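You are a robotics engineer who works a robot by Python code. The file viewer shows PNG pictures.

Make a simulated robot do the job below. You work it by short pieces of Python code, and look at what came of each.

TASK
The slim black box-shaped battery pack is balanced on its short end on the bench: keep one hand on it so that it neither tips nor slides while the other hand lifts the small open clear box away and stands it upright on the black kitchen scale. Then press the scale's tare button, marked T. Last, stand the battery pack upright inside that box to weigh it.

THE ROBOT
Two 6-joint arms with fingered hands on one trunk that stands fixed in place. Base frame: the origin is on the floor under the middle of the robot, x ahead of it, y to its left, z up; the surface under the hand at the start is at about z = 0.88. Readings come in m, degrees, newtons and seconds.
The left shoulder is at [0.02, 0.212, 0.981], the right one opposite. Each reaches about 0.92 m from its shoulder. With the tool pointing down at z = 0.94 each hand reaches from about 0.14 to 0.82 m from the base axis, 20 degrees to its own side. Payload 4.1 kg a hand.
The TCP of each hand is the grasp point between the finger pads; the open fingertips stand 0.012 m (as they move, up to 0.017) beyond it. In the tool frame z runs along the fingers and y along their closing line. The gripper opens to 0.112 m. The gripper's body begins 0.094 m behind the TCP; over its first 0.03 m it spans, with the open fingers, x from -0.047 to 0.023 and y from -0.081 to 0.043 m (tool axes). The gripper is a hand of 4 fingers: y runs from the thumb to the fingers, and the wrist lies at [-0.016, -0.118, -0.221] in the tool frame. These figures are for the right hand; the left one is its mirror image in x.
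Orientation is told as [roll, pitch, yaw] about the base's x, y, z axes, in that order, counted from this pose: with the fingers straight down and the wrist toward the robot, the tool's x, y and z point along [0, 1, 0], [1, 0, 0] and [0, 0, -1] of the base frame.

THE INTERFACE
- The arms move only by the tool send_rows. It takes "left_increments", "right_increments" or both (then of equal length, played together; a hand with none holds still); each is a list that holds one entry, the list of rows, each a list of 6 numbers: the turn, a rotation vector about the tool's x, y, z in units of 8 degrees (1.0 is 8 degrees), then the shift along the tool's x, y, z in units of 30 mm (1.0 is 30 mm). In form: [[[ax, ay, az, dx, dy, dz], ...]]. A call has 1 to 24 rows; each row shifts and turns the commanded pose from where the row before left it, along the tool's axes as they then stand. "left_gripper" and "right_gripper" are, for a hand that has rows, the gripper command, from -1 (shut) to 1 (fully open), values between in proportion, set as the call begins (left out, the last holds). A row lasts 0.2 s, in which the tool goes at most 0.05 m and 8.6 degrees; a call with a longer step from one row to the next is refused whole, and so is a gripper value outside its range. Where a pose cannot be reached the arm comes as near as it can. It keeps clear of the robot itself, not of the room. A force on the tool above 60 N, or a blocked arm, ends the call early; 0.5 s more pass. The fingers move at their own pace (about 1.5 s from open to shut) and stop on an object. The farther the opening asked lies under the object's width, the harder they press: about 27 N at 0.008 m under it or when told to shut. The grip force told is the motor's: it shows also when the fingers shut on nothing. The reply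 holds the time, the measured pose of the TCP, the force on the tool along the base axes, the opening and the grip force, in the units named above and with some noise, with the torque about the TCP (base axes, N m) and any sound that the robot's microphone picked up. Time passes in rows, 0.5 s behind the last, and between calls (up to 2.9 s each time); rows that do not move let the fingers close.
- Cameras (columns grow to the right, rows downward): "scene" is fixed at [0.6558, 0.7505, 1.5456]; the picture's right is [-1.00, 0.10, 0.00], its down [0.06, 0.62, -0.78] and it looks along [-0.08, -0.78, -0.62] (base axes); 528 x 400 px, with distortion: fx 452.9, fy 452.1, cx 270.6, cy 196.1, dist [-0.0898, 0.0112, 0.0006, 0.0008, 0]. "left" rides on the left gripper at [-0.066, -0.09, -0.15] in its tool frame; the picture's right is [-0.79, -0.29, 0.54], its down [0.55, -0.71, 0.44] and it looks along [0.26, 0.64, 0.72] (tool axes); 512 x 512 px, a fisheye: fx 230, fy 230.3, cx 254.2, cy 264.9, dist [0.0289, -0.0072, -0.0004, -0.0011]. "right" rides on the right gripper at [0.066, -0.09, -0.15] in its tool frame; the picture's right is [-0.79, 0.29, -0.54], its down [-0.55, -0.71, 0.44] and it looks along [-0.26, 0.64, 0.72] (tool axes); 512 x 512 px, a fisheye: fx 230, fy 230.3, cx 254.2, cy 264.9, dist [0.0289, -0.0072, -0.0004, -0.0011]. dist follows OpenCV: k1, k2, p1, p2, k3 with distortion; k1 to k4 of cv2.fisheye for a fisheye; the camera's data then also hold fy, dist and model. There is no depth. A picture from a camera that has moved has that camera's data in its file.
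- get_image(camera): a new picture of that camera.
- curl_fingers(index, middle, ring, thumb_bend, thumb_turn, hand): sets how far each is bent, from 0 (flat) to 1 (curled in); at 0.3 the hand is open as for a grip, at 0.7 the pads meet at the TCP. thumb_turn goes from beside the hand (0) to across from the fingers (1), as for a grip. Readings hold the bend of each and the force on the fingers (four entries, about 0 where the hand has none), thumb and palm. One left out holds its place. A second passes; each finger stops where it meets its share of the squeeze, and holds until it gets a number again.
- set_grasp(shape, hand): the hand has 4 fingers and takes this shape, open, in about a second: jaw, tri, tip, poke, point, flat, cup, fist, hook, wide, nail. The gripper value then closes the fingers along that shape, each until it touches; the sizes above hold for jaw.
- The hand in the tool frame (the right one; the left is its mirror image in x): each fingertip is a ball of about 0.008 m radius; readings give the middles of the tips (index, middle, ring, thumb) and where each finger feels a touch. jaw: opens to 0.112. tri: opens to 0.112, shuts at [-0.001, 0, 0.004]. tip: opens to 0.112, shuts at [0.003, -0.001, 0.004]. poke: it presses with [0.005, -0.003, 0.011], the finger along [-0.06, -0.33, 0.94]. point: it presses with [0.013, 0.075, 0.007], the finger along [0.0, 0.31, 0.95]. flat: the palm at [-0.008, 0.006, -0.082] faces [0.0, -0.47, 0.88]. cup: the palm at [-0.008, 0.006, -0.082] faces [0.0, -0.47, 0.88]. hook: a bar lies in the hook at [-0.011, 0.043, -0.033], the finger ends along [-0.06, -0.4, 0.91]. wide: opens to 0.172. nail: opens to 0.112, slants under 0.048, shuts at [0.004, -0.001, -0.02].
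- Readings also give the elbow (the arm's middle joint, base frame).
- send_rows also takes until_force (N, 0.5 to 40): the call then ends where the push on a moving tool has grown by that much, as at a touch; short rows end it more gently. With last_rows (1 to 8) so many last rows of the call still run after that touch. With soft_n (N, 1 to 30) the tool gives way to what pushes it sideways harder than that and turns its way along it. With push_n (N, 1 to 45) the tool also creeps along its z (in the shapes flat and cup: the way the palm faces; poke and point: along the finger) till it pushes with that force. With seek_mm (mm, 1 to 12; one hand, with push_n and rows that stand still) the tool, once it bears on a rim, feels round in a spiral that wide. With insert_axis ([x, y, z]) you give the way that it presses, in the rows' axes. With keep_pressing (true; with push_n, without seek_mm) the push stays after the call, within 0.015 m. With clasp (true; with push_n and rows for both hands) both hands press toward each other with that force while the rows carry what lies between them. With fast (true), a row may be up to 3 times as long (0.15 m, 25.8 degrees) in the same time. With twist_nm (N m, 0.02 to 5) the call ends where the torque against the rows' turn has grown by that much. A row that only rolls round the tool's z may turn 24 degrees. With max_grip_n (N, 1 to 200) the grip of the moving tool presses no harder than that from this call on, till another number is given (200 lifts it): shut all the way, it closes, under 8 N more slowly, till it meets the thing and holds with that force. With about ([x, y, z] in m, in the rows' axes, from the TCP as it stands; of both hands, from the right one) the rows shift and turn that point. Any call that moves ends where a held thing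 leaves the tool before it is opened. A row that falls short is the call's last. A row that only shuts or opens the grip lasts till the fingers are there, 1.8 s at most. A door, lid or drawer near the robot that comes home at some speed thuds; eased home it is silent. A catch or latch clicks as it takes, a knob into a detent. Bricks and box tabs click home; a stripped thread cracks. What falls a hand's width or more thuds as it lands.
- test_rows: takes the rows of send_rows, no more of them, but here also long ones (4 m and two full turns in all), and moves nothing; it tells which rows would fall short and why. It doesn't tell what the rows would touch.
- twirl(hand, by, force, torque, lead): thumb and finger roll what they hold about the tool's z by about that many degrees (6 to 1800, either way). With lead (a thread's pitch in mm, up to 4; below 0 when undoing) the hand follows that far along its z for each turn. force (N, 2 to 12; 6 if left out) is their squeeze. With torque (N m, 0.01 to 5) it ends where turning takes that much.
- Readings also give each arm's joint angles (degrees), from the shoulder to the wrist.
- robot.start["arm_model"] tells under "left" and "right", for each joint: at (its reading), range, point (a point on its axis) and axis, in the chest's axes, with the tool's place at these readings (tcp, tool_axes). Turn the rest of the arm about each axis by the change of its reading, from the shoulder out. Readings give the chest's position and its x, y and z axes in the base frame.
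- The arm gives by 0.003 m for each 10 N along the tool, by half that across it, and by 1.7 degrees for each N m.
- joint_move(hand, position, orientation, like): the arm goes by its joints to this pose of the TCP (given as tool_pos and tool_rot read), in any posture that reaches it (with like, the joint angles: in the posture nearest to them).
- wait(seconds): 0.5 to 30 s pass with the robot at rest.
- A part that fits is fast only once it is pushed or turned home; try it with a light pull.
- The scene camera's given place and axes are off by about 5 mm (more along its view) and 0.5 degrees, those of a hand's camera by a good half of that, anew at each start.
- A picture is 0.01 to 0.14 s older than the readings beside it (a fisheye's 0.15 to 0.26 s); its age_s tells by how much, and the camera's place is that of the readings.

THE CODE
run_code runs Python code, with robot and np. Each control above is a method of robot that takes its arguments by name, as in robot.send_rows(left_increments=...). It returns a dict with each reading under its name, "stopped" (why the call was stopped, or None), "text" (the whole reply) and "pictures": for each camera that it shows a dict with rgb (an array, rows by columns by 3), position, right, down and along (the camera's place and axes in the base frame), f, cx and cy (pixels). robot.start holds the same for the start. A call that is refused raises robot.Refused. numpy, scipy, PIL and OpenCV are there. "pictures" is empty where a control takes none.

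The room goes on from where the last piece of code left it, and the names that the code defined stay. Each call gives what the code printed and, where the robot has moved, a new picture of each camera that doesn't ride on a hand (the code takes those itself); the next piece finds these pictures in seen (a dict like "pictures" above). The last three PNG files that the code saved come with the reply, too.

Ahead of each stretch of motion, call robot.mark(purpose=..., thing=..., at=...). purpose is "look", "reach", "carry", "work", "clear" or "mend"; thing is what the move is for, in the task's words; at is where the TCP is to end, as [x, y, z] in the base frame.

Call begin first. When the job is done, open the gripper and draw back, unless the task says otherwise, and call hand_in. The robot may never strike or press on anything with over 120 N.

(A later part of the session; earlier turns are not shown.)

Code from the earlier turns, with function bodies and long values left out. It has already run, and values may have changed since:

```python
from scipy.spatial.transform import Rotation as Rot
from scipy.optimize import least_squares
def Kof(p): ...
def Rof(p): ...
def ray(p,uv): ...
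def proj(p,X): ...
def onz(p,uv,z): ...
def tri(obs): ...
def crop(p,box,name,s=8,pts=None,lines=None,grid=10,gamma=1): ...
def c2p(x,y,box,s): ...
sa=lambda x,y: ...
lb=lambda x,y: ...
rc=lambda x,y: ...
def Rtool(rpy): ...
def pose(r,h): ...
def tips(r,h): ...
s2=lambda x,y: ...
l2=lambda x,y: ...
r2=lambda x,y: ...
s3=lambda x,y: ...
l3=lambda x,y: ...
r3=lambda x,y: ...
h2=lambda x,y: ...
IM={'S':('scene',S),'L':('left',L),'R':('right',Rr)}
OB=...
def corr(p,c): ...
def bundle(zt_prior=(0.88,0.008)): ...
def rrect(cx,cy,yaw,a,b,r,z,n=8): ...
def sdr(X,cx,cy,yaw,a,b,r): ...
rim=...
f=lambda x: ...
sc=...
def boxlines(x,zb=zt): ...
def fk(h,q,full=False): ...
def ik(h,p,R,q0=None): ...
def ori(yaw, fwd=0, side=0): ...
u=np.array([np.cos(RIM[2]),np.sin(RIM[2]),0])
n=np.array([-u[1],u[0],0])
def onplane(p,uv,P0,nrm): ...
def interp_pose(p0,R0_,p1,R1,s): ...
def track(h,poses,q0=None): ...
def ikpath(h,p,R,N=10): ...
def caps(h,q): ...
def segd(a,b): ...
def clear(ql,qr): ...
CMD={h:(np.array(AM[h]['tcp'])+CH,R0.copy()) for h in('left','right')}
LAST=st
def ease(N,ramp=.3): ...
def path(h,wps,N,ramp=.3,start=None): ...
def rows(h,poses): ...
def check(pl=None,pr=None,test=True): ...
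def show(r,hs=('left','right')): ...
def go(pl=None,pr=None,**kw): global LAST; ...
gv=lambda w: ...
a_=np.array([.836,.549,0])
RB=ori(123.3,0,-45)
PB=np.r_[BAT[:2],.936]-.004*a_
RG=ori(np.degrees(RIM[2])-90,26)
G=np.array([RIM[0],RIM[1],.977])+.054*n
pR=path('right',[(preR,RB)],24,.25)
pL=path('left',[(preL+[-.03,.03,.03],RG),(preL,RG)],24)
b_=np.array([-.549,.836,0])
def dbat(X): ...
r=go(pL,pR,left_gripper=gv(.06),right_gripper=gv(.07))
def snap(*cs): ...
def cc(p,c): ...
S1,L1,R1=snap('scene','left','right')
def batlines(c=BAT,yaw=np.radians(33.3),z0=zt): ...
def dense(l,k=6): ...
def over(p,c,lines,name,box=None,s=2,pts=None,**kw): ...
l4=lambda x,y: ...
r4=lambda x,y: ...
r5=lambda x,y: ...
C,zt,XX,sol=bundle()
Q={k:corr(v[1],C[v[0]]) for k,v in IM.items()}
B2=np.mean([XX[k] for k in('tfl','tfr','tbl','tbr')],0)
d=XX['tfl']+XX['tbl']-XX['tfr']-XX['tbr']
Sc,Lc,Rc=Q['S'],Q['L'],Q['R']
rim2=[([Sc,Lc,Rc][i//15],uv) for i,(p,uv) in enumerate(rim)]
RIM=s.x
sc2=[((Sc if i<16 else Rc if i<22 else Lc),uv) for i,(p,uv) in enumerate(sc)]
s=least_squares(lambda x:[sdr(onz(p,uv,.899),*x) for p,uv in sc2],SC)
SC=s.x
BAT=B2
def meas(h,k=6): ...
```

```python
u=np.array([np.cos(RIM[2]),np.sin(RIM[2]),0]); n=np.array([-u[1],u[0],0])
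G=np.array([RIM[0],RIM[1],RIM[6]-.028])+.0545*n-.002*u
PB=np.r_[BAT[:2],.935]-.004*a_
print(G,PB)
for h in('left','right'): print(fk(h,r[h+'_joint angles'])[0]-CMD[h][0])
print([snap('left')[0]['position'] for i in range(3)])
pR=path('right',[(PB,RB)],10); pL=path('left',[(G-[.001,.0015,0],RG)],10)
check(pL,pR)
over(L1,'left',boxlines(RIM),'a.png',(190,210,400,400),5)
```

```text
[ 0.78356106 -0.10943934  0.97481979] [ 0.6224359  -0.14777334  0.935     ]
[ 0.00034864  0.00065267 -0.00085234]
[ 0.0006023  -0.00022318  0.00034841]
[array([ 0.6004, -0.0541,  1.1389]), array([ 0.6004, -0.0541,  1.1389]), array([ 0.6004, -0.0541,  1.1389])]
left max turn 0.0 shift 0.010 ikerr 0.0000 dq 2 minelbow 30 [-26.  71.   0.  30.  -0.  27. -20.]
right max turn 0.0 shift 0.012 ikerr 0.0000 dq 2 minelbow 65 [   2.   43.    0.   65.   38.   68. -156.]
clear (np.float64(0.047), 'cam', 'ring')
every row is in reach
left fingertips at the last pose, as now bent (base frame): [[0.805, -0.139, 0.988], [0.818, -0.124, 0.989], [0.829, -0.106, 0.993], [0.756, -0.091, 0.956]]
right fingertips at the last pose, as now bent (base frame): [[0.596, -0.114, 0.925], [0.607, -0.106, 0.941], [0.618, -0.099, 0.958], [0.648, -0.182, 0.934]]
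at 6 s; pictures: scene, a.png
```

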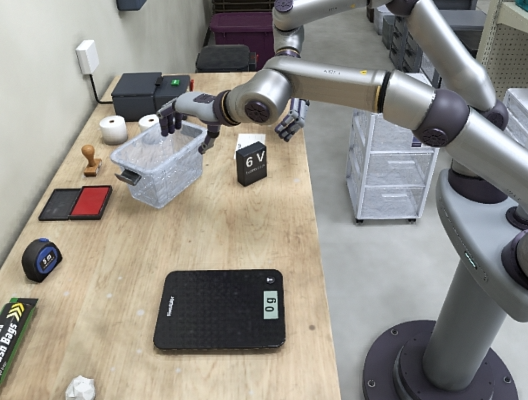

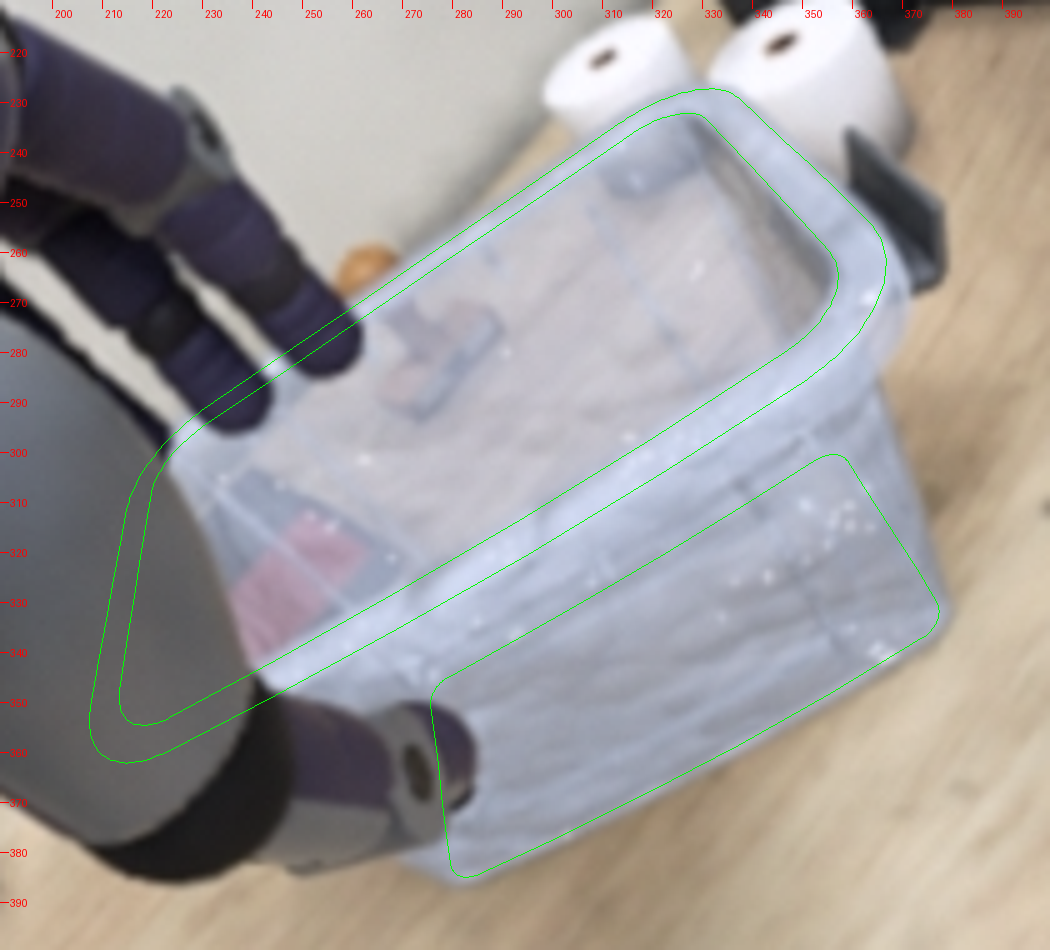

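```python
robot.mark(purpose='reach',thing='battery pack (right hand) and clear box (left hand)',at=[float(v) for v in PB])
r=go(pL,pR)
if not r['stopped']:
    robot.mark(purpose='work',thing='battery pack: hold it steady',at=[float(v) for v in PB])
    r=go(None,[CMD['right']],right_gripper=-1,max_grip_n=7)
print(r['text'])
S2,L2,R2=snap('scene','left','right')
over(L2,'left',batlines(BAT)+boxlines(RIM),'a.png'); over(R2,'right',batlines(BAT)+boxlines(RIM),'b.png'); over(S2,'scene',batlines(BAT),'c.png',(100,80,320,230),5)
```

```text
t 8.0 stopped None []
left [ 0.7832 -0.1118  0.976 ] [0.1, -25.7, -36.9] err mm [ 0.6 -0.9  1.2] deg [ 0.3  0.2 -0.2] F [0.1, 0.2, -0.6] T [-0.04, 0.02, -0.01] w 0.0597 grip 0.0 [0.0, 0.1, 0.1, 0.0, 0.1, 0.1] q [-25.9, 71.8, 0.0, 28.0, -0.1, 27.9, -20.3]
right [ 0.6216 -0.147   0.9358] [-45.3, 0.2, 123.4] err mm [-0.8  0.8  0.8] deg [-0.  -0.4  0.1] F [-0.2, -0.3, -0.8] T [-0.05, 0.02, 0.0] w 0.07 grip 0.0 [0.1, 0.0, 0.0, 0.1, 0.1, 0.0] q [1.7, 43.3, 0.0, 65.2, 38.4, 67.9, -156.4]
t 10.1 stopped None ['right_touch: [[0.0082, 0.0124, 0.0049], [-0.011, 0.0122, 0.0041], [-0.0302, 0.0126, 0.0014], [-0.0002, -0.0204, 0.003]]']
left [ 0.7833 -0.1118  0.9764] [0.1, -25.8, -36.9] err mm [ 0.7 -0.9  1.6] deg [ 0.2  0.1 -0.2] F [0.1, -1.2, -0.5] T [0.04, 0.02, -0.03] w 0.0597 grip 0.1 [0.0, 0.0, 0.1, 0.1, 0.0, 0.0] q [-25.9, 71.8, 0.0, 28.1, -0.1, 27.8, -20.3]
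right [ 0.6216 -0.1472  0.9357] [-45.3, 0.2, 123.4] err mm [-0.8  0.6  0.7] deg [-0.  -0.4  0.1] F [0.3, 0.4, 0.7] T [-0.04, -0.02, 0.0] w 0.026 grip 7.1 [3.1, 0.7, 2.0, 0.1, 6.2, 0.0] q [1.7, 43.3, 0.0, 65.3, 38.3, 67.9, -156.5]
time_s: 10.1
left_tool_pos: [0.7833, -0.1118, 0.9764]
left_tool_rot: [0.1, -25.8, -36.9]
left_wrist_force: [0.1, -1.2, -0.5]
left_mean force: [0.03, -0.02, 0.05]
left_ft_torque: [0.04, 0.02, -0.03]
left_gripper_width: 0.0597
left_grasp_force: 0.1
left_shape: jaw
left_bend: [0.49, 0.49, 0.49, 0.49, 1.0]
left_finger forces: [0.0, 0.0, 0.1, 0.1, 0.0, 0.0]
left_fingertips: [[-0.009, 0.0374, 0.0035], [0.0117, 0.0376, 0.0043], [0.0321, 0.0381, -0.0001], [-0.0006, -0.04, 0.003]]
left_joint angles: [-25.9, 71.8, 0.0, 28.1, -0.1, 27.8, -20.3]
left_elbow: [0.3504, 0.0918, 1.113]
right_tool_pos: [0.6216, -0.1472, 0.9357]
right_tool_rot: [-45.3, 0.2, 123.4]
right_wrist_force: [0.3, 0.4, 0.7]
right_mean force: [-0.03, 0.03, 0.22]
right_ft_torque: [-0.04, -0.02, 0.0]
right_gripper_width: 0.026
right_grasp_force: 7.1
right_shape: jaw
right_bend: [0.62, 0.62, 0.63, 0.58, 1.0]
right_finger forces: [3.1, 0.7, 2.0, 0.1, 6.2, 0.0]
right_fingertips: [[0.0079, 0.0187, 0.0053], [-0.0109, 0.0188, 0.0038], [-0.0299, 0.0178, 0.0004], [-0.0001, -0.0262, 0.003]]
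right_touch: [[0.0082, 0.0124, 0.0049], [-0.011, 0.0122, 0.0041], [-0.0302, 0.0126, 0.0014], [-0.0002, -0.0204, 0.003]]
right_joint angles: [1.7, 43.3, 0.0, 65.3, 38.3, 67.9, -156.5]
right_elbow: [0.3032, -0.3017, 1.2085]
right joints allow a turn about the tool's z of: [130.0, -40.0]
chest position: [0.0009, 0.0001, 0.9796]
chest axes: [[1.0, 0.0, 0.0], [0.0, 1.0, 0.0], [0.0, 0.0, 1.0]]
at 10 s; pictures: scene, a.png, b.png, c.png
```

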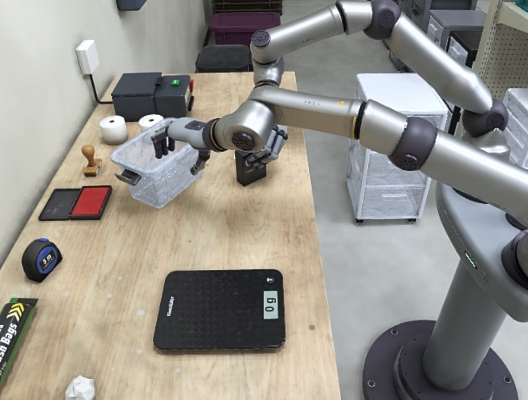

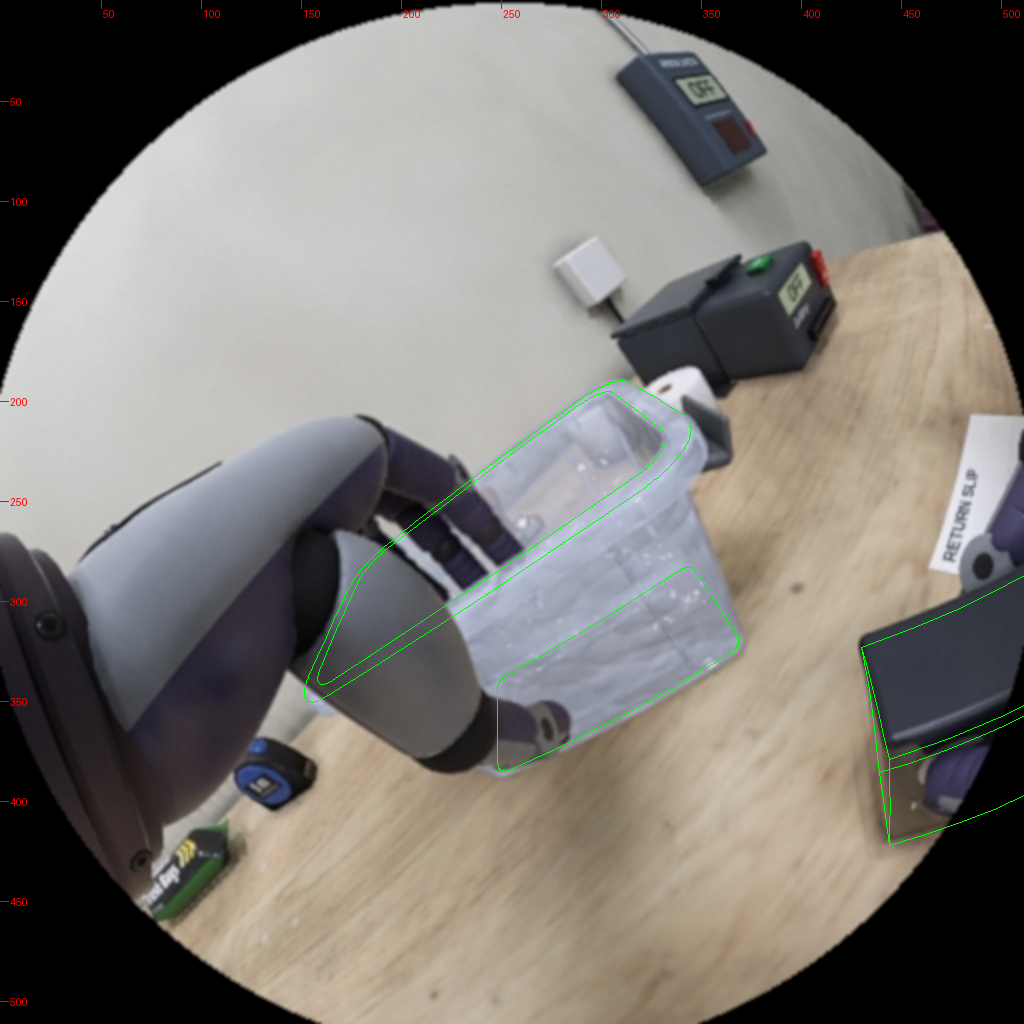

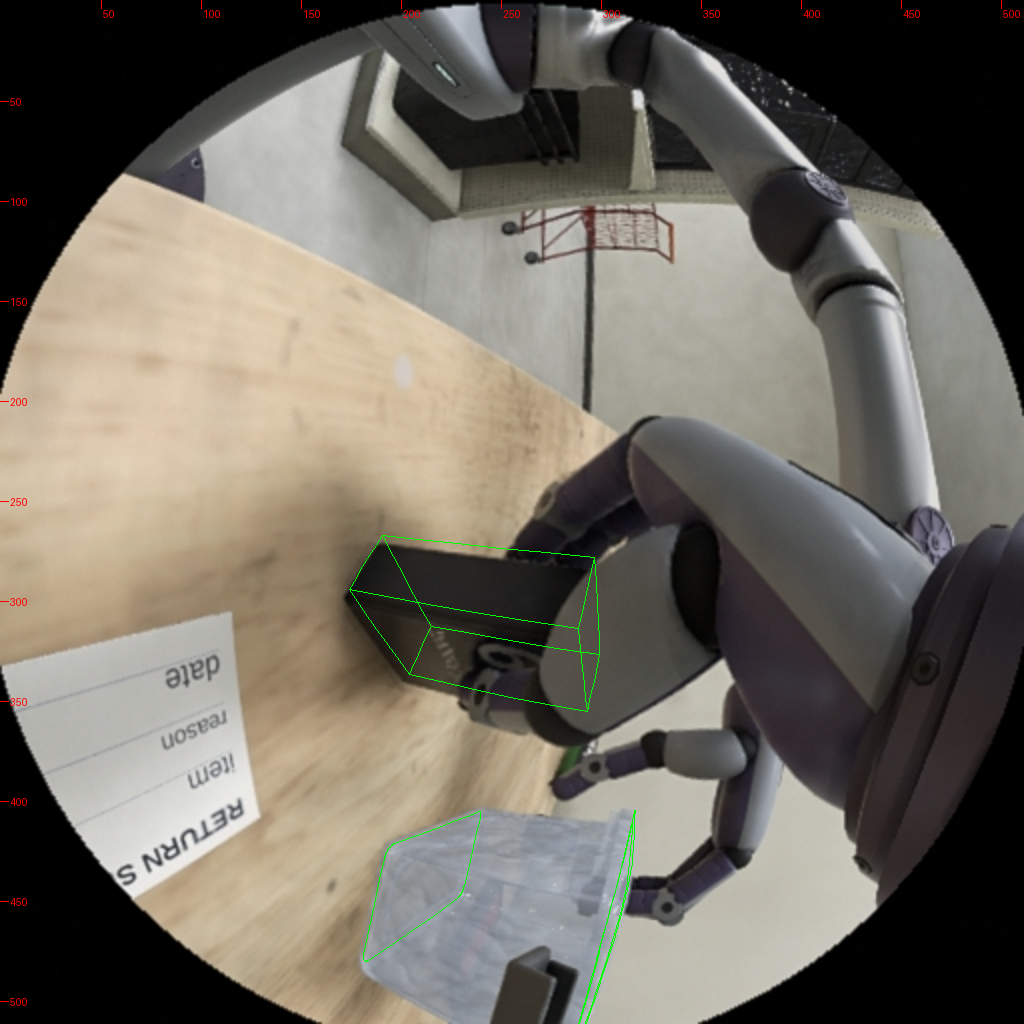

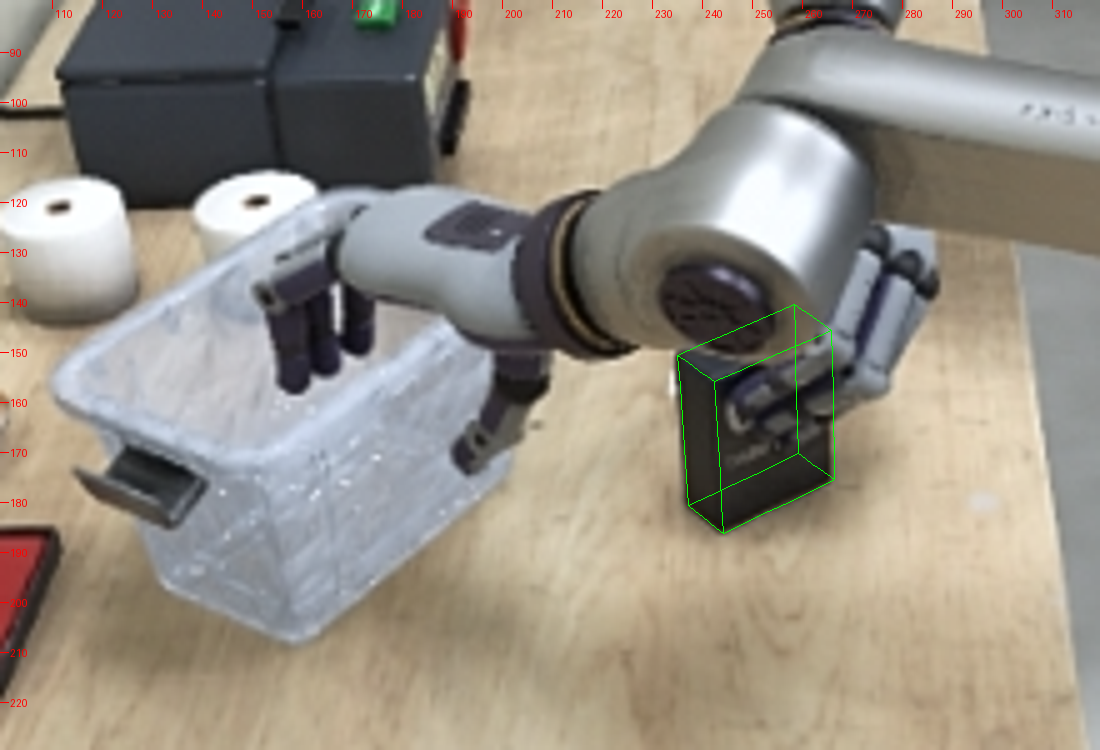

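```python
robot.mark(purpose='reach',thing='small open clear box',at=[float(v) for v in G])
r=go([CMD['left']],None,left_gripper=-1,max_grip_n=20)
print(r['left_fingertips'],r['left_bend'],r.get('left_mean force'))
S3,L3,R3=snap('scene','left','right')
over(L3,'left',batlines(BAT)+boxlines(RIM),'a.png'); over(R3,'right',boxlines(RIM),'b.png',(160,330,400,512),5); over(S3,'scene',boxlines(RIM),'c.png',(100,80,320,230),5)
```

```text
t 13.2 stopped None ['left_touch: [[-0.0071, 0.0003, 0.0029], [0.0113, -0.0002, 0.0016], [0.0286, 0.0005, -0.0023], [0.0002, -0.004, 0.0035]]', 'right_touch: [[0.0081, 0.0123, 0.0057], [-0.0107, 0.0116, 0.0034], [-0.0303, 0.0127, 0.0012], [0.0004, -0.019, 0.0045]]']
left [ 0.7828 -0.1117  0.9756] [0.1, -25.7, -37.0] err mm [ 0.2 -0.8  0.8] deg [ 0.3  0.2 -0.3] F [-0.4, 0.8, -0.6] T [0.02, 0.06, -0.02] w 0.0001 grip 20.4 [10.9, 5.2, 1.2, 0.1, 17.7, 0.0] q [-25.9, 71.7, 0.0, 28.3, -0.2, 27.9, -20.2]
right [ 0.6215 -0.1471  0.9359] [-45.3, 0.2, 123.4] err mm [-0.9  0.7  0.9] deg [-0.  -0.4  0.1] F [-0.2, -0.4, -0.7] T [-0.03, 0.01, 0.02] w 0.0245 grip 7.5 [4.1, 1.6, 1.7, 0.0, 7.5, 0.0] q [1.7, 43.2, 0.0, 65.3, 38.3, 67.9, -156.4]
[[-0.006, 0.0047, 0.0031], [0.011, 0.0045, 0.0037], [0.0295, 0.0064, -0.0005], [-0.0002, -0.0089, 0.0027]] [0.71, 0.71, 0.71, 0.69, 1.0] [-0.01, 0.14, 0.17]
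at 13 s; pictures: scene, a.png, b.png, c.png
```

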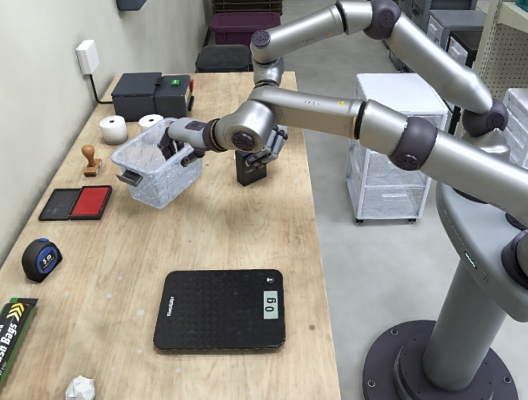

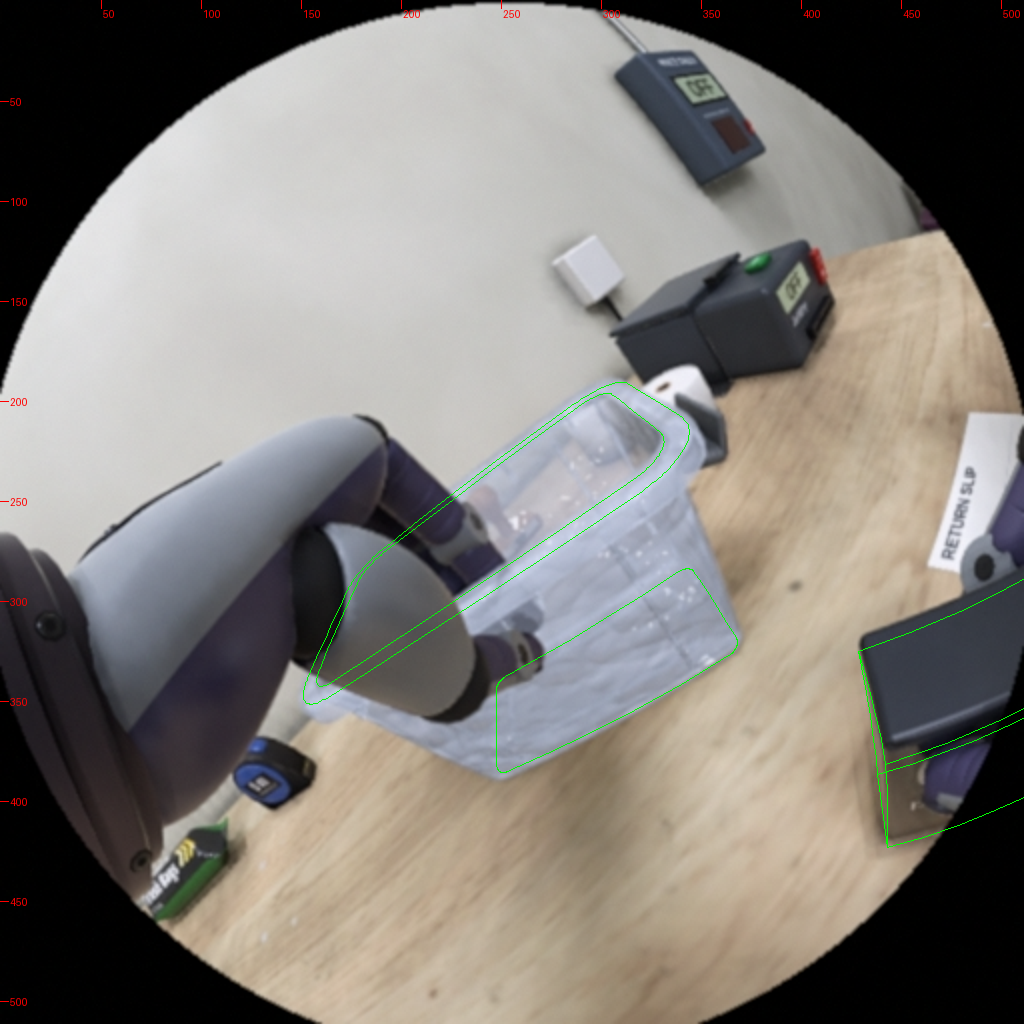

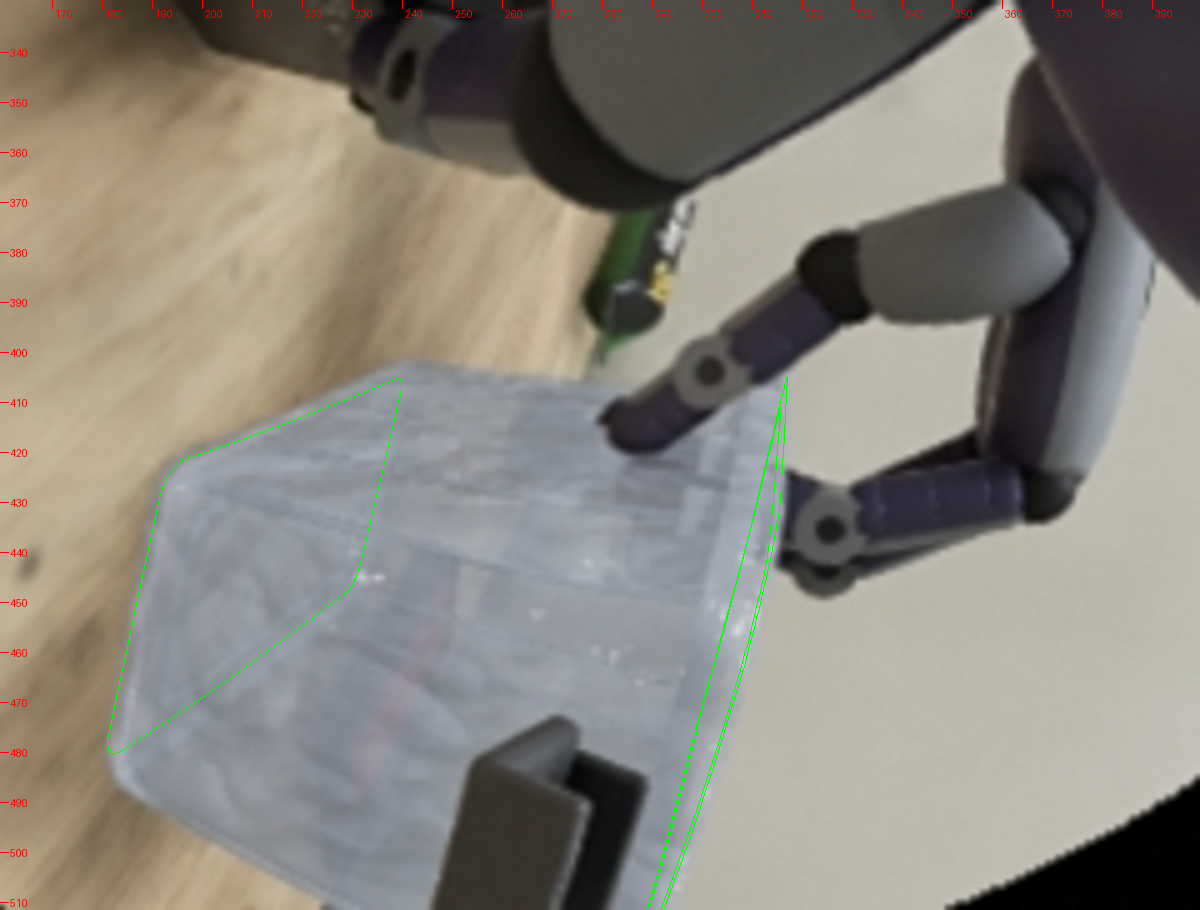

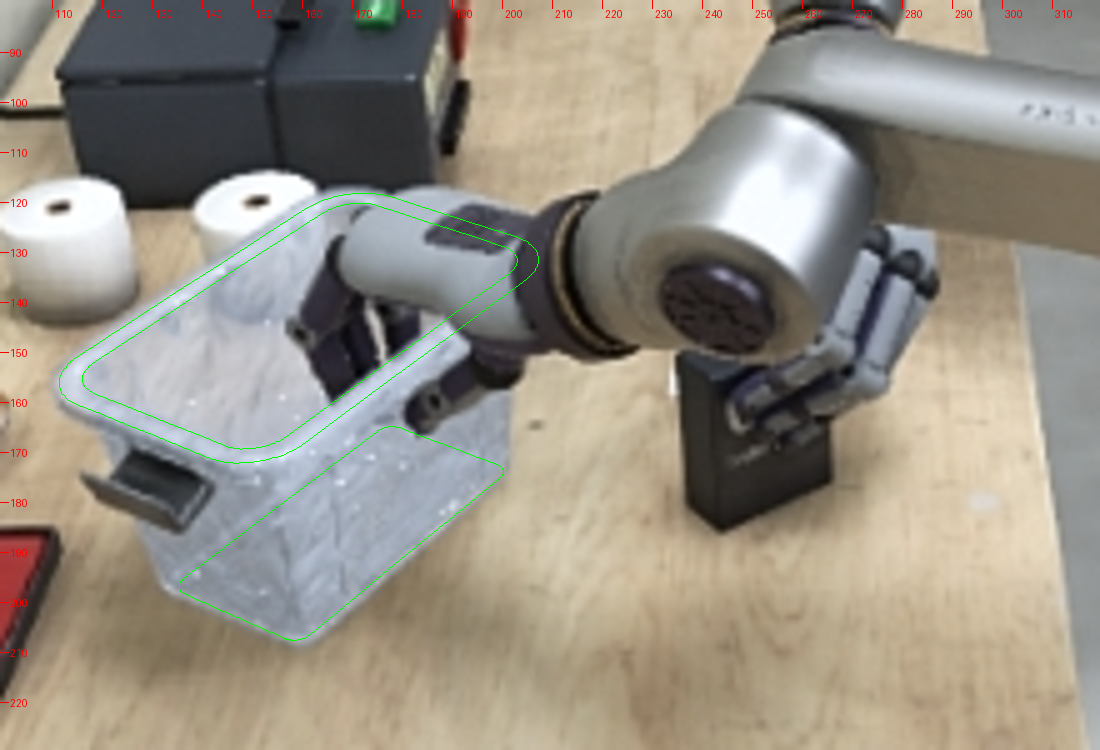

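```python
Rz=lambda d:Rot.from_euler('z',d,degrees=True).as_matrix()
p0,Rg0=CMD['left']
GRIP0=(np.array([.783,-.1116,.976]),Rtool([.1,-25.7,-36.9]))
BOXC=np.array([RIM[0],RIM[1],zt]); dyaw=90+np.degrees(SC[2])-np.degrees(RIM[2])
TGT=np.array([.714,SC[1]-.0008,.899])
place=TGT+Rz(dyaw)@(p0-BOXC); print(dyaw,place)
pL=path('left',[(p0+[-.002,.002,.014],Rg0),(p0+[-.014,.04,.048],Rg0)],8,.4)
check(pL)
robot.mark(purpose='carry',thing='small open clear box to the kitchen scale',at=[float(v) for v in place])
r=go(pL)
print(r['left_fingertips'])
def heldbox(r,extra=np.eye(3),sh=np.zeros(3)):
    p,R=pose(r,'left'); return [p+sh+(l-GRIP0[0])@GRIP0[1]@R.T@extra.T for l in boxlines(RIM)]
S4,L4,R4=snap('scene','left','right')
over(L4,'left',heldbox(r),'a.png',(130,150,400,420),4); over(R4,'right',heldbox(r),'b.png',(160,330,400,512),5); over(S4,'scene',heldbox(r),'c.png',(90,80,320,230),5)
```

```text
32.41017147085212 [0.6594708  0.24323166 0.99290646]
left max turn 0.0 shift 0.012 ikerr 0.0000 dq 3 minelbow 28 [-25.  61.   0.  39.   2.  27. -23.]
clear (np.float64(0.05), 'cam', 'ring')
every row is in reach
left fingertips at the last pose, as now bent (base frame): [[0.77, -0.08, 1.022], [0.78, -0.066, 1.022], [0.791, -0.052, 1.028], [0.763, -0.067, 1.017]]
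t 15.2 stopped None ['left_touch: [[-0.0064, 0.0, 0.0024], [0.0103, 0.0003, 0.0026], [0.0294, 0.0006, -0.0021], [-0.0002, -0.0033, 0.0046]]', 'right_touch: [[0.0079, 0.0131, 0.0049], [-0.0113, 0.0124, 0.0044], [-0.0296, 0.0123, 0.0005], [0.0003, -0.0174, 0.0042]]']
left [ 0.7681 -0.0698  1.023 ] [0.0, -25.7, -37.0] err mm [-0.5  1.1  0.2] deg [ 0.2  0.2 -0.3] F [0.0, 0.0, -2.5] T [0.02, 0.08, -0.03] w 0.0001 grip 19.5 [11.1, 5.1, 1.0, 0.1, 17.4, 0.0] q [-24.6, 61.6, 0.0, 38.7, 2.0, 27.6, -22.8]
right [ 0.6215 -0.1471  0.9359] [-45.3, 0.2, 123.4] err mm [-0.9  0.7  0.9] deg [-0.  -0.4  0.1] F [-0.1, 0.6, 0.4] T [-0.04, 0.0, -0.03] w 0.0245 grip 6.8 [4.1, 1.7, 1.7, 0.0, 7.4, 0.0] q [1.7, 43.2, 0.0, 65.3, 38.3, 67.9, -156.4]
[[-0.006, 0.0047, 0.0031], [0.011, 0.0045, 0.0037], [0.0287, 0.0065, -0.0009], [-0.0002, -0.0089, 0.0027]]
at 15 s; pictures: scene, a.png, b.png, c.png
```

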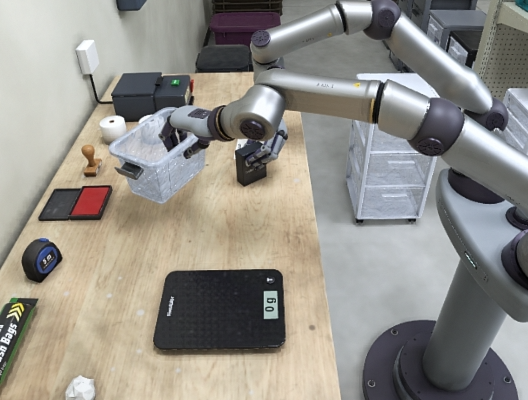

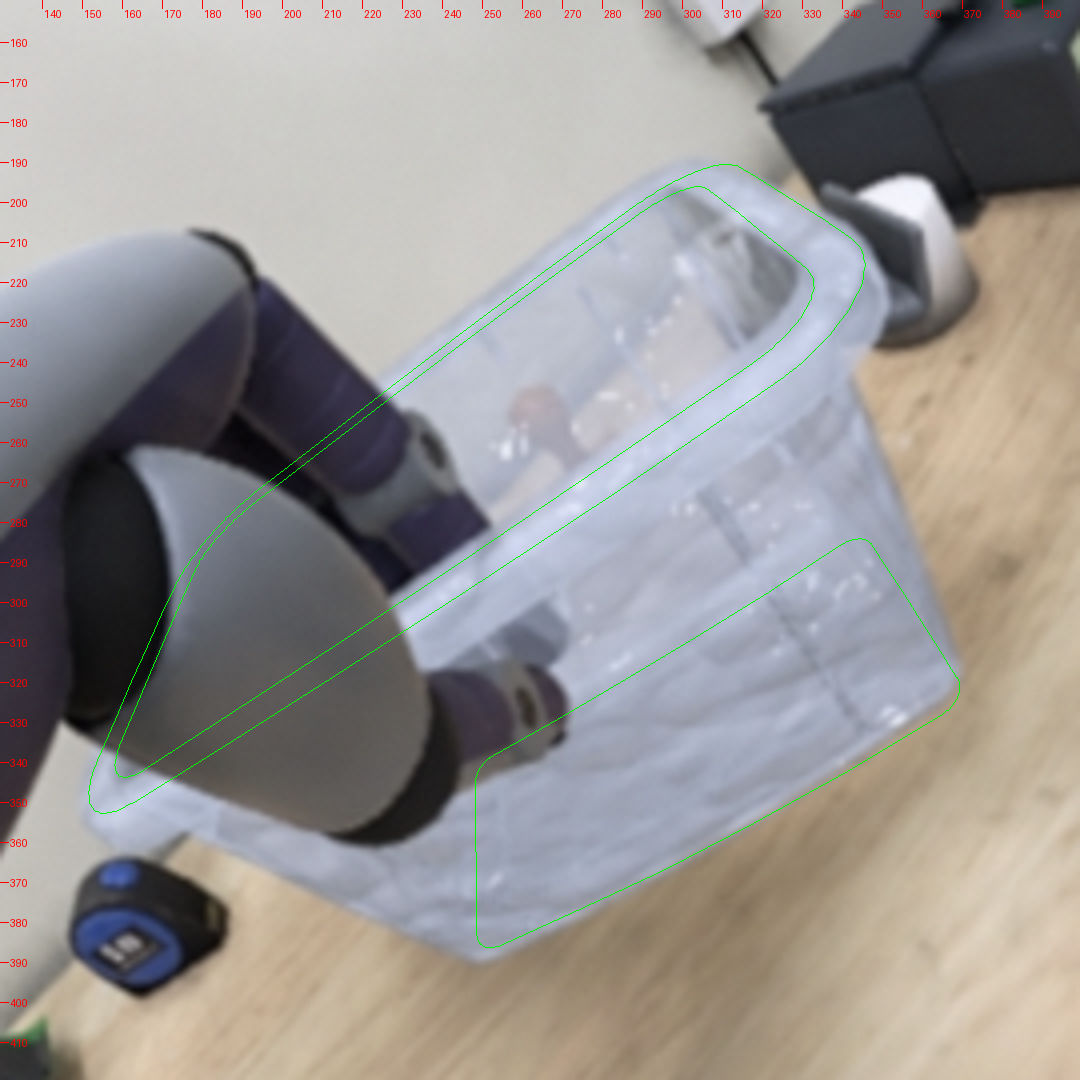

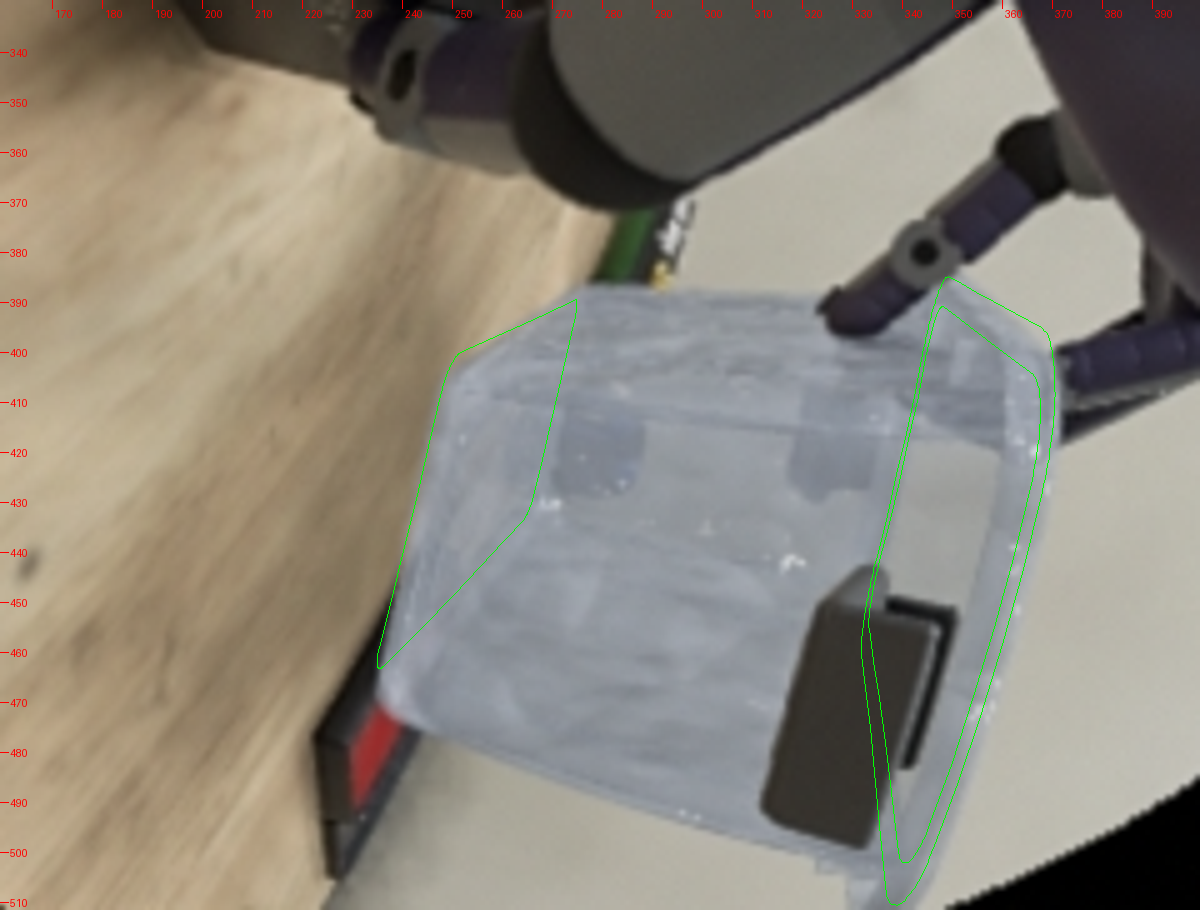

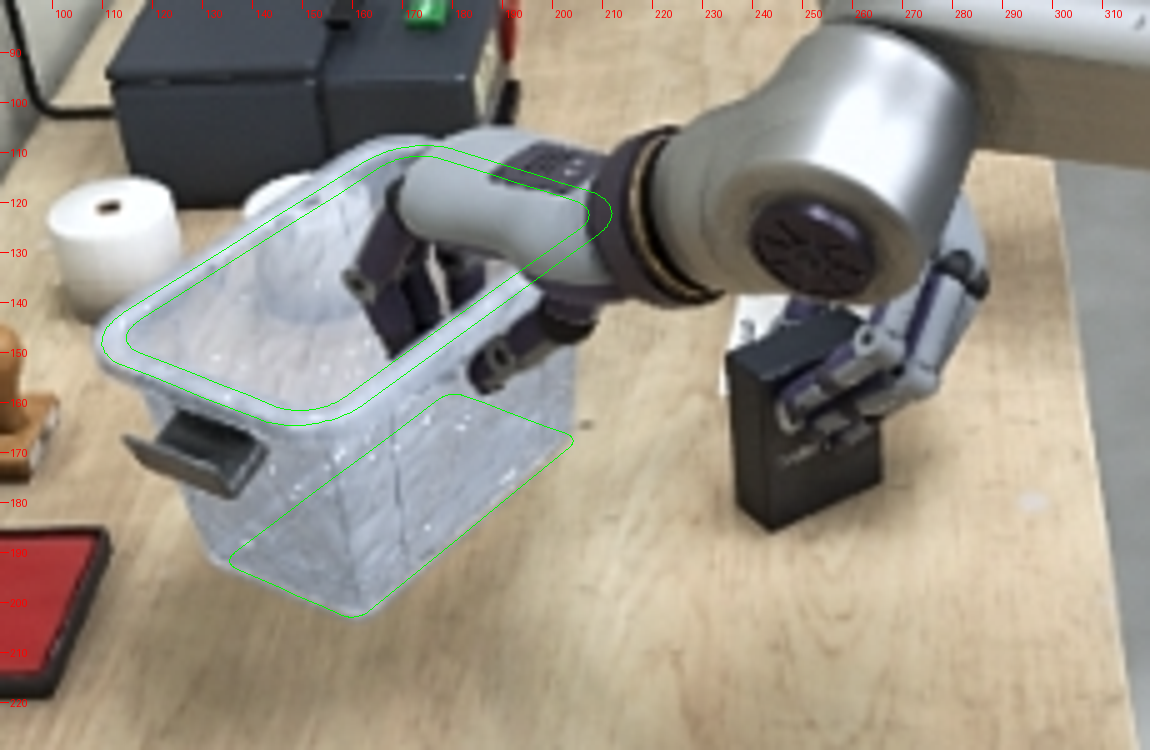

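```python
Rpl=Rz(dyaw-1.5)@Rg0
pL=path('left',[(np.array([.715,.10,1.04]),Rz(12)@Rg0),(place+[.003,-.02,.04],Rz(dyaw-3)@Rg0),(place+[0,0,.018],Rpl)],20,.3)
check(pL)
for q,e in track('left',pL+[(place,Rpl)],LAST['left_joint angles']): print(q.round(0))
```

```text
left max turn 3.4 shift 0.024 ikerr 0.0205 dq 150 minelbow 39 [   7.   25.    0.   94.  147.    3. -170.]
clear (np.float64(0.101), 'cam', 'ring')
left hand would fall short: row 11, 12, 13, 14, 15, 16, 17 (row 11: the arm can't take that pose from this posture; short by 0.013 m and 2.0 degrees; no clear posture reaches the last pose from here; it does with the tool turned by [2.0, 15.0, 0.0] degrees about the base axes)
left fingertips at the last pose, as now bent (base frame): [[0.665, 0.236, 1.01], [0.667, 0.253, 1.01], [0.668, 0.271, 1.015], [0.653, 0.244, 1.005]]
[-24.  61.   0.  40.   2.  26. -23.]
[-24.  59.   0.  43.   2.  25. -23.]
[-23.  57.   0.  47.   3.  24. -24.]
[-23.  54.   0.  51.   3.  22. -24.]
[-22.  51.   0.  56.   3.  19. -24.]
[-21.  48.   0.  61.   2.  17. -24.]
[-19.  45.   0.  66.   1.  15. -22.]
[-18.  42.   0.  71.  -2.  12. -19.]
[-17.  40.   0.  76.  -6.   9. -15.]
[-16.  37.   0.  82. -16.   5.  -5.]
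[-14.  34.   0.  87. -25.   3.   5.]
[-13.  32.   0.  89. -23.   2.   2.]
[-11.  30.   0.  91. -18.   2.  -2.]
[ -9.  28.   0.  92.   3.  -0. -22.]
[   1.   26.    0.   90.  149.   -1. -172.]
[   3.   25.    0.   92.  149.   -1. -172.]
[   4.   24.    0.   93.  149.   -0. -172.]
[   6.   24.    0.   94.  149.    1. -172.]
[   7.   25.    0.   95.  148.    3. -172.]
[   7.   25.    0.   94.  147.    3. -170.]
[   7.   26.    0.   94.  140.    4. -164.]
at 15 s; pictures: scene
```

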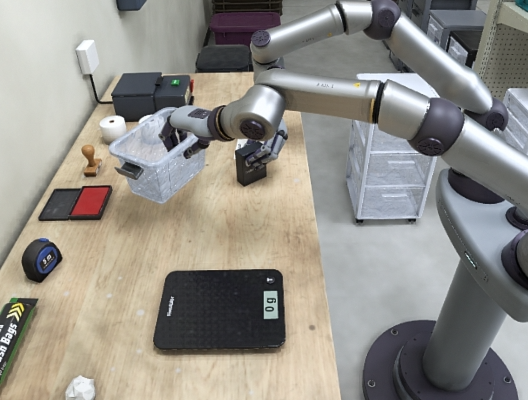

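```python
def hand_for(cx,cy,byaw,dz=0):
    d=byaw-np.degrees(RIM[2]); return np.array([cx,cy,.899+dz])+Rz(d)@(p0-BOXC),Rz(d-1.5)@Rg0
for cx in(.714,.725,.735):
    for by in(65,75,80,85.5,90,95,105):
        out=[]
        for dz in(.04,.02,0):
            p,R=hand_for(cx,.243,by,dz)
            sols=[ik('left',p,R,[-5,28,0,90,q5,10,-q5-20]) for q5 in(-100,-40,40,100)]
            sols=[q for q,e in sols if e<1e-4 and q[5]>0]
            out.append(sols[0][4:].round(0).tolist() if sols else None)
        print(cx,by,out)
```

```text
0.714 65 [[38.0, 25.0, -67.0], [42.0, 24.0, -73.0], [48.0, 24.0, -79.0]]
0.714 75 [[18.0, 7.0, -42.0], [30.0, 7.0, -55.0], [44.0, 8.0, -69.0]]
0.714 80 [None, None, None]
0.714 85.5 [None, None, [131.0, 2.0, -155.0]]
0.714 90 [[-163.0, 12.0, 142.0], None, None]
0.714 95 [[-146.0, 20.0, 131.0], [-152.0, 22.0, 136.0], [-157.0, 23.0, 141.0]]
0.714 105 [[-127.0, 34.0, 123.0], [-132.0, 35.0, 127.0], [-137.0, 36.0, 132.0]]
0.725 65 [[36.0, 26.0, -65.0], [41.0, 25.0, -71.0], [46.0, 24.0, -77.0]]
0.725 75 [[16.0, 8.0, -40.0], [27.0, 8.0, -51.0], [39.0, 8.0, -65.0]]
0.725 80 [None, None, None]
0.725 85.5 [None, None, None]
0.725 90 [[-161.0, 11.0, 140.0], None, None]
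0.725 95 [[-144.0, 20.0, 129.0], [-151.0, 21.0, 135.0], [-156.0, 23.0, 140.0]]
0.725 105 [[-126.0, 34.0, 121.0], [-131.0, 34.0, 126.0], [-136.0, 36.0, 130.0]]
0.735 65 [[35.0, 27.0, -64.0], [39.0, 26.0, -69.0], [44.0, 25.0, -75.0]]
0.735 75 [[15.0, 9.0, -39.0], [25.0, 8.0, -49.0], [36.0, 8.0, -61.0]]
0.735 80 [None, None, None]
0.735 85.5 [None, None, None]
0.735 90 [[-159.0, 11.0, 138.0], None, None]
0.735 95 [[-143.0, 19.0, 127.0], [-149.0, 20.0, 133.0], [-155.0, 22.0, 138.0]]
0.735 105 [[-125.0, 33.0, 120.0], [-130.0, 34.0, 125.0], [-135.0, 35.0, 129.0]]
at 15 s; pictures: none, as the robot has not moved
```

```python
for by in(73,75,77):
    place,Rpl=hand_for(.718,SC[1]-.001,by)
    pL=path('left',[(np.array([.72,.11,1.04]),Rz(7)@Rg0),(place+[.003,-.02,.04],Rz(-3)@Rpl),(place+[0,0,.018],Rpl)],19,.3)
    print(by,place); check(pL+[(place,Rpl)])
    for yaw in(by-90,by-80):
        for x,z,f_ in[(.715,.975,0),(.715,1.05,0),(.71,1.11,10)]:
            q,e=ik('left',np.array([x,.243,z]),ori(yaw,f_),[-8,44,0,64,-29,40,13]); print('   bat',yaw,x,z,f_,q.round(0),round(e,4))
TB=XX['Tbtn']
for yaw in(-30,-20,-10):
    for f_ in(15,20,26,32):
        print('T',yaw,f_,[ik('left',TB+[0,0,dz],ori(yaw,f_),[-8,30,0,90,20,15,-40])[0].round(0).tolist() for dz in(.01,.08)])
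```

```text
73 [0.66486722 0.25482313 0.99290646]
left max turn 1.6 shift 0.026 ikerr 0.0000 dq 10 minelbow 39 [  2.  28.   0.  86.  45.  11. -71.]
clear (np.float64(0.102), 'cam', 'ring')
every row is in reach
left fingertips at the last pose, as now bent (base frame): [[0.669, 0.247, 0.992], [0.675, 0.263, 0.992], [0.679, 0.281, 0.997], [0.659, 0.257, 0.987]]
   bat -17 0.715 0.975 0 [ -6.  47.   0.  52. -13.  47. -12.] 0.0
   bat -17 0.715 1.05 0 [ -8.  53.   0.  24. -12.  69. -14.] 0.0
   bat -17 0.71 1.11 10 [ -9.  41.   0.  42. -10.  54. -13.] 0.0
   bat -7 0.715 0.975 0 [ -7.  45.   0.  60. -25.  42.   7.] 0.0
   bat -7 0.715 1.05 0 [-10.  48.   0.  39. -21.  59.   2.] 0.0
   bat -7 0.71 1.11 10 [-11.  38.   0.  53. -24.  46.   6.] 0.0
75 [0.66447134 0.25296135 0.99290646]
left max turn 2.0 shift 0.025 ikerr 0.0000 dq 13 minelbow 39 [  1.  27.   0.  88.  42.   8. -67.]
clear (np.float64(0.102), 'cam', 'ring')
every row is in reach
left fingertips at the last pose, as now bent (base frame): [[0.669, 0.245, 0.992], [0.674, 0.261, 0.992], [0.678, 0.279, 0.997], [0.658, 0.254, 0.987]]
   bat -15 0.715 0.975 0 [ -6.  47.   0.  54. -15.  46.  -8.] 0.0
   bat -15 0.715 1.05 0 [ -9.  52.   0.  29. -14.  66. -11.] 0.0
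   bat -15 0.71 1.11 10 [-10.  40.   0.  45. -13.  52. -10.] 0.0
   bat -5 0.715 0.975 0 [ -7.  45.   0.  61. -27.  41.  11.] 0.0
   bat -5 0.715 1.05 0 [-10.  47.   0.  41. -23.  58.   5.] 0.0
   bat -5 0.71 1.11 10 [-12.  37.   0.  55. -27.  45.  10.] 0.0
77 [0.66414068 0.25108688 0.99290646]
left max turn 2.5 shift 0.025 ikerr 0.0000 dq 22 minelbow 39 [ -1.  27.   0.  90.  36.   4. -60.]
clear (np.float64(0.102), 'cam', 'ring')
every row is in reach
left fingertips at the last pose, as now bent (base frame): [[0.669, 0.243, 0.992], [0.673, 0.26, 0.992], [0.676, 0.278, 0.997], [0.658, 0.252, 0.987]]
   bat -13 0.715 0.975 0 [ -6.  46.   0.  55. -18.  44.  -4.] 0.0
   bat -13 0.715 1.05 0 [ -9.  50.   0.  32. -15.  64.  -8.] 0.0
   bat -13 0.71 1.11 10 [-10.  39.   0.  47. -15.  50.  -6.] 0.0
   bat -3 0.715 0.975 0 [ -8.  45.   0.  62. -30.  40.  15.] 0.0
   bat -3 0.715 1.05 0 [-11.  47.   0.  43. -25.  57.   8.] 0.0
   bat -3 0.71 1.11 10 [-12.  37.   0.  56. -30.  45.  14.] 0.0
T -30 15 [[-1.0, 31.0, 0.0, 94.0, 37.0, 14.0, -70.0], [-6.0, 26.0, 0.0, 92.0, 17.0, 18.0, -47.0]]
T -30 20 [[3.0, 31.0, 0.0, 94.0, 62.0, 16.0, -96.0], [-3.0, 25.0, 0.0, 93.0, 36.0, 17.0, -66.0]]
T -30 26 [[8.0, 31.0, 0.0, 96.0, 87.0, 22.0, -124.0], [2.0, 25.0, 0.0, 93.0, 62.0, 19.0, -94.0]]
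T -30 32 [[13.0, 32.0, 0.0, 99.0, 103.0, 30.0, -143.0], [7.0, 25.0, 0.0, 96.0, 85.0, 24.0, -120.0]]
T -20 15 [[-5.0, 30.0, 0.0, 103.0, 15.0, -2.0, -39.0], [-7.0, 24.0, 0.0, 107.0, -36.0, 3.0, 13.0]]
T -20 20 [[2.0, 30.0, 0.0, 97.0, 83.0, 7.0, -112.0], [-7.0, 23.0, 0.0, 105.0, 4.0, -0.0, -28.0]]
T -20 26 [[10.0, 30.0, 0.0, 103.0, 122.0, 19.0, -156.0], [-0.0, 23.0, 0.0, 97.0, 77.0, 8.0, -104.0]]
T -20 32 [[-2.0, 30.0, 0.0, 122.0, -15.0, -37.0, -14.0], [8.0, 24.0, 0.0, 103.0, 116.0, 19.0, -147.0]]
T -10 15 [[2.0, 30.0, 0.0, 97.0, 115.0, -4.0, -138.0], [3.0, 23.0, 0.0, 111.0, -151.0, 6.0, 127.0]]
T -10 20 [[-7.0, 30.0, 0.0, 105.0, 41.0, -14.0, -58.0], [3.0, 23.0, 0.0, 100.0, 141.0, -1.0, -164.0]]
T -10 26 [[-8.0, 30.0, 0.0, 115.0, 17.0, -27.0, -33.0], [-9.0, 23.0, 0.0, 105.0, 45.0, -12.0, -62.0]]
T -10 32 [[-7.0, 31.0, 0.0, 121.0, 7.0, -39.0, -25.0], [-10.0, 23.0, 0.0, 115.0, 18.0, -26.0, -34.0]]
at 15 s; pictures: scene
```

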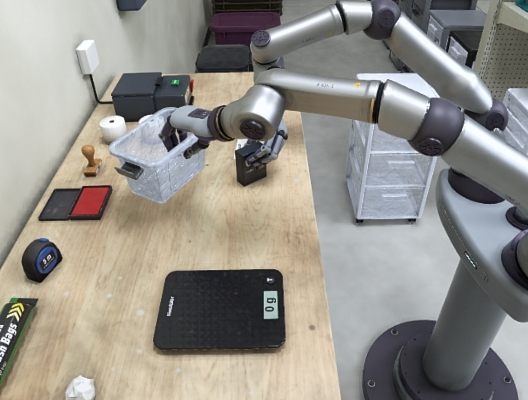

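```python
place,Rpl=hand_for(.718,SC[1]-.001,75)
pL=path('left',[(np.array([.72,.11,1.04]),Rz(7)@Rg0),(place+[.003,-.02,.04],Rz(-3)@Rpl),(place+[0,0,.018],Rpl)],20,.3)
check(pL)
robot.mark(purpose='carry',thing='small open clear box to the kitchen scale',at=[float(v) for v in place])
r=go(pL)
S5,L5,R5=snap('scene','left','right')
scl=[rrect(*SC,.899)]
over(L5,'left',heldbox(r)+scl,'a.png'); over(R5,'right',heldbox(r)+scl,'b.png',(220,230,400,430),5); over(S5,'scene',heldbox(r)+scl,'c.png',(110,170,340,380),5)
```

```text
left max turn 1.9 shift 0.024 ikerr 0.0000 dq 4 minelbow 39 [ -1.  26.   0.  89.  30.   7. -55.]
clear (np.float64(0.102), 'cam', 'ring')
every row is in reach
left fingertips at the last pose, as now bent (base frame): [[0.669, 0.245, 1.01], [0.674, 0.261, 1.01], [0.678, 0.279, 1.015], [0.658, 0.254, 1.005]]
t 19.6 stopped None ['left_touch: [[-0.0074, -0.0008, 0.0025], [0.0108, -0.0005, 0.0019], [0.0281, 0.0004, -0.0022], [-0.0003, -0.004, 0.0036]]', 'right_touch: [[0.0084, 0.0126, 0.0049], [-0.0107, 0.0126, 0.0042], [-0.0298, 0.0124, 0.0015], [0.0001, -0.0186, 0.004]]']
left [0.6647 0.2538 1.0113] [0.1, -26.1, -16.1] err mm [0.2 0.8 0.4] deg [ 0.1 -0.1  0.2] F [-0.4, 0.7, -2.3] T [0.01, 0.06, -0.02] w 0.0001 grip 20.5 [11.9, 5.0, 1.3, 0.1, 18.5, 0.0] q [-1.1, 26.0, 0.0, 88.7, 30.0, 6.9, -54.5]
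right [ 0.6215 -0.147   0.9359] [-45.3, 0.2, 123.4] err mm [-0.9  0.8  0.9] deg [-0.  -0.4  0.1] F [0.2, 0.4, 0.3] T [-0.02, -0.03, -0.03] w 0.0237 grip 6.6 [4.8, 1.4, 1.6, 0.1, 7.7, 0.0] q [1.7, 43.2, 0.0, 65.3, 38.4, 67.9, -156.5]
at 20 s; pictures: scene, a.png, b.png, c.png
```

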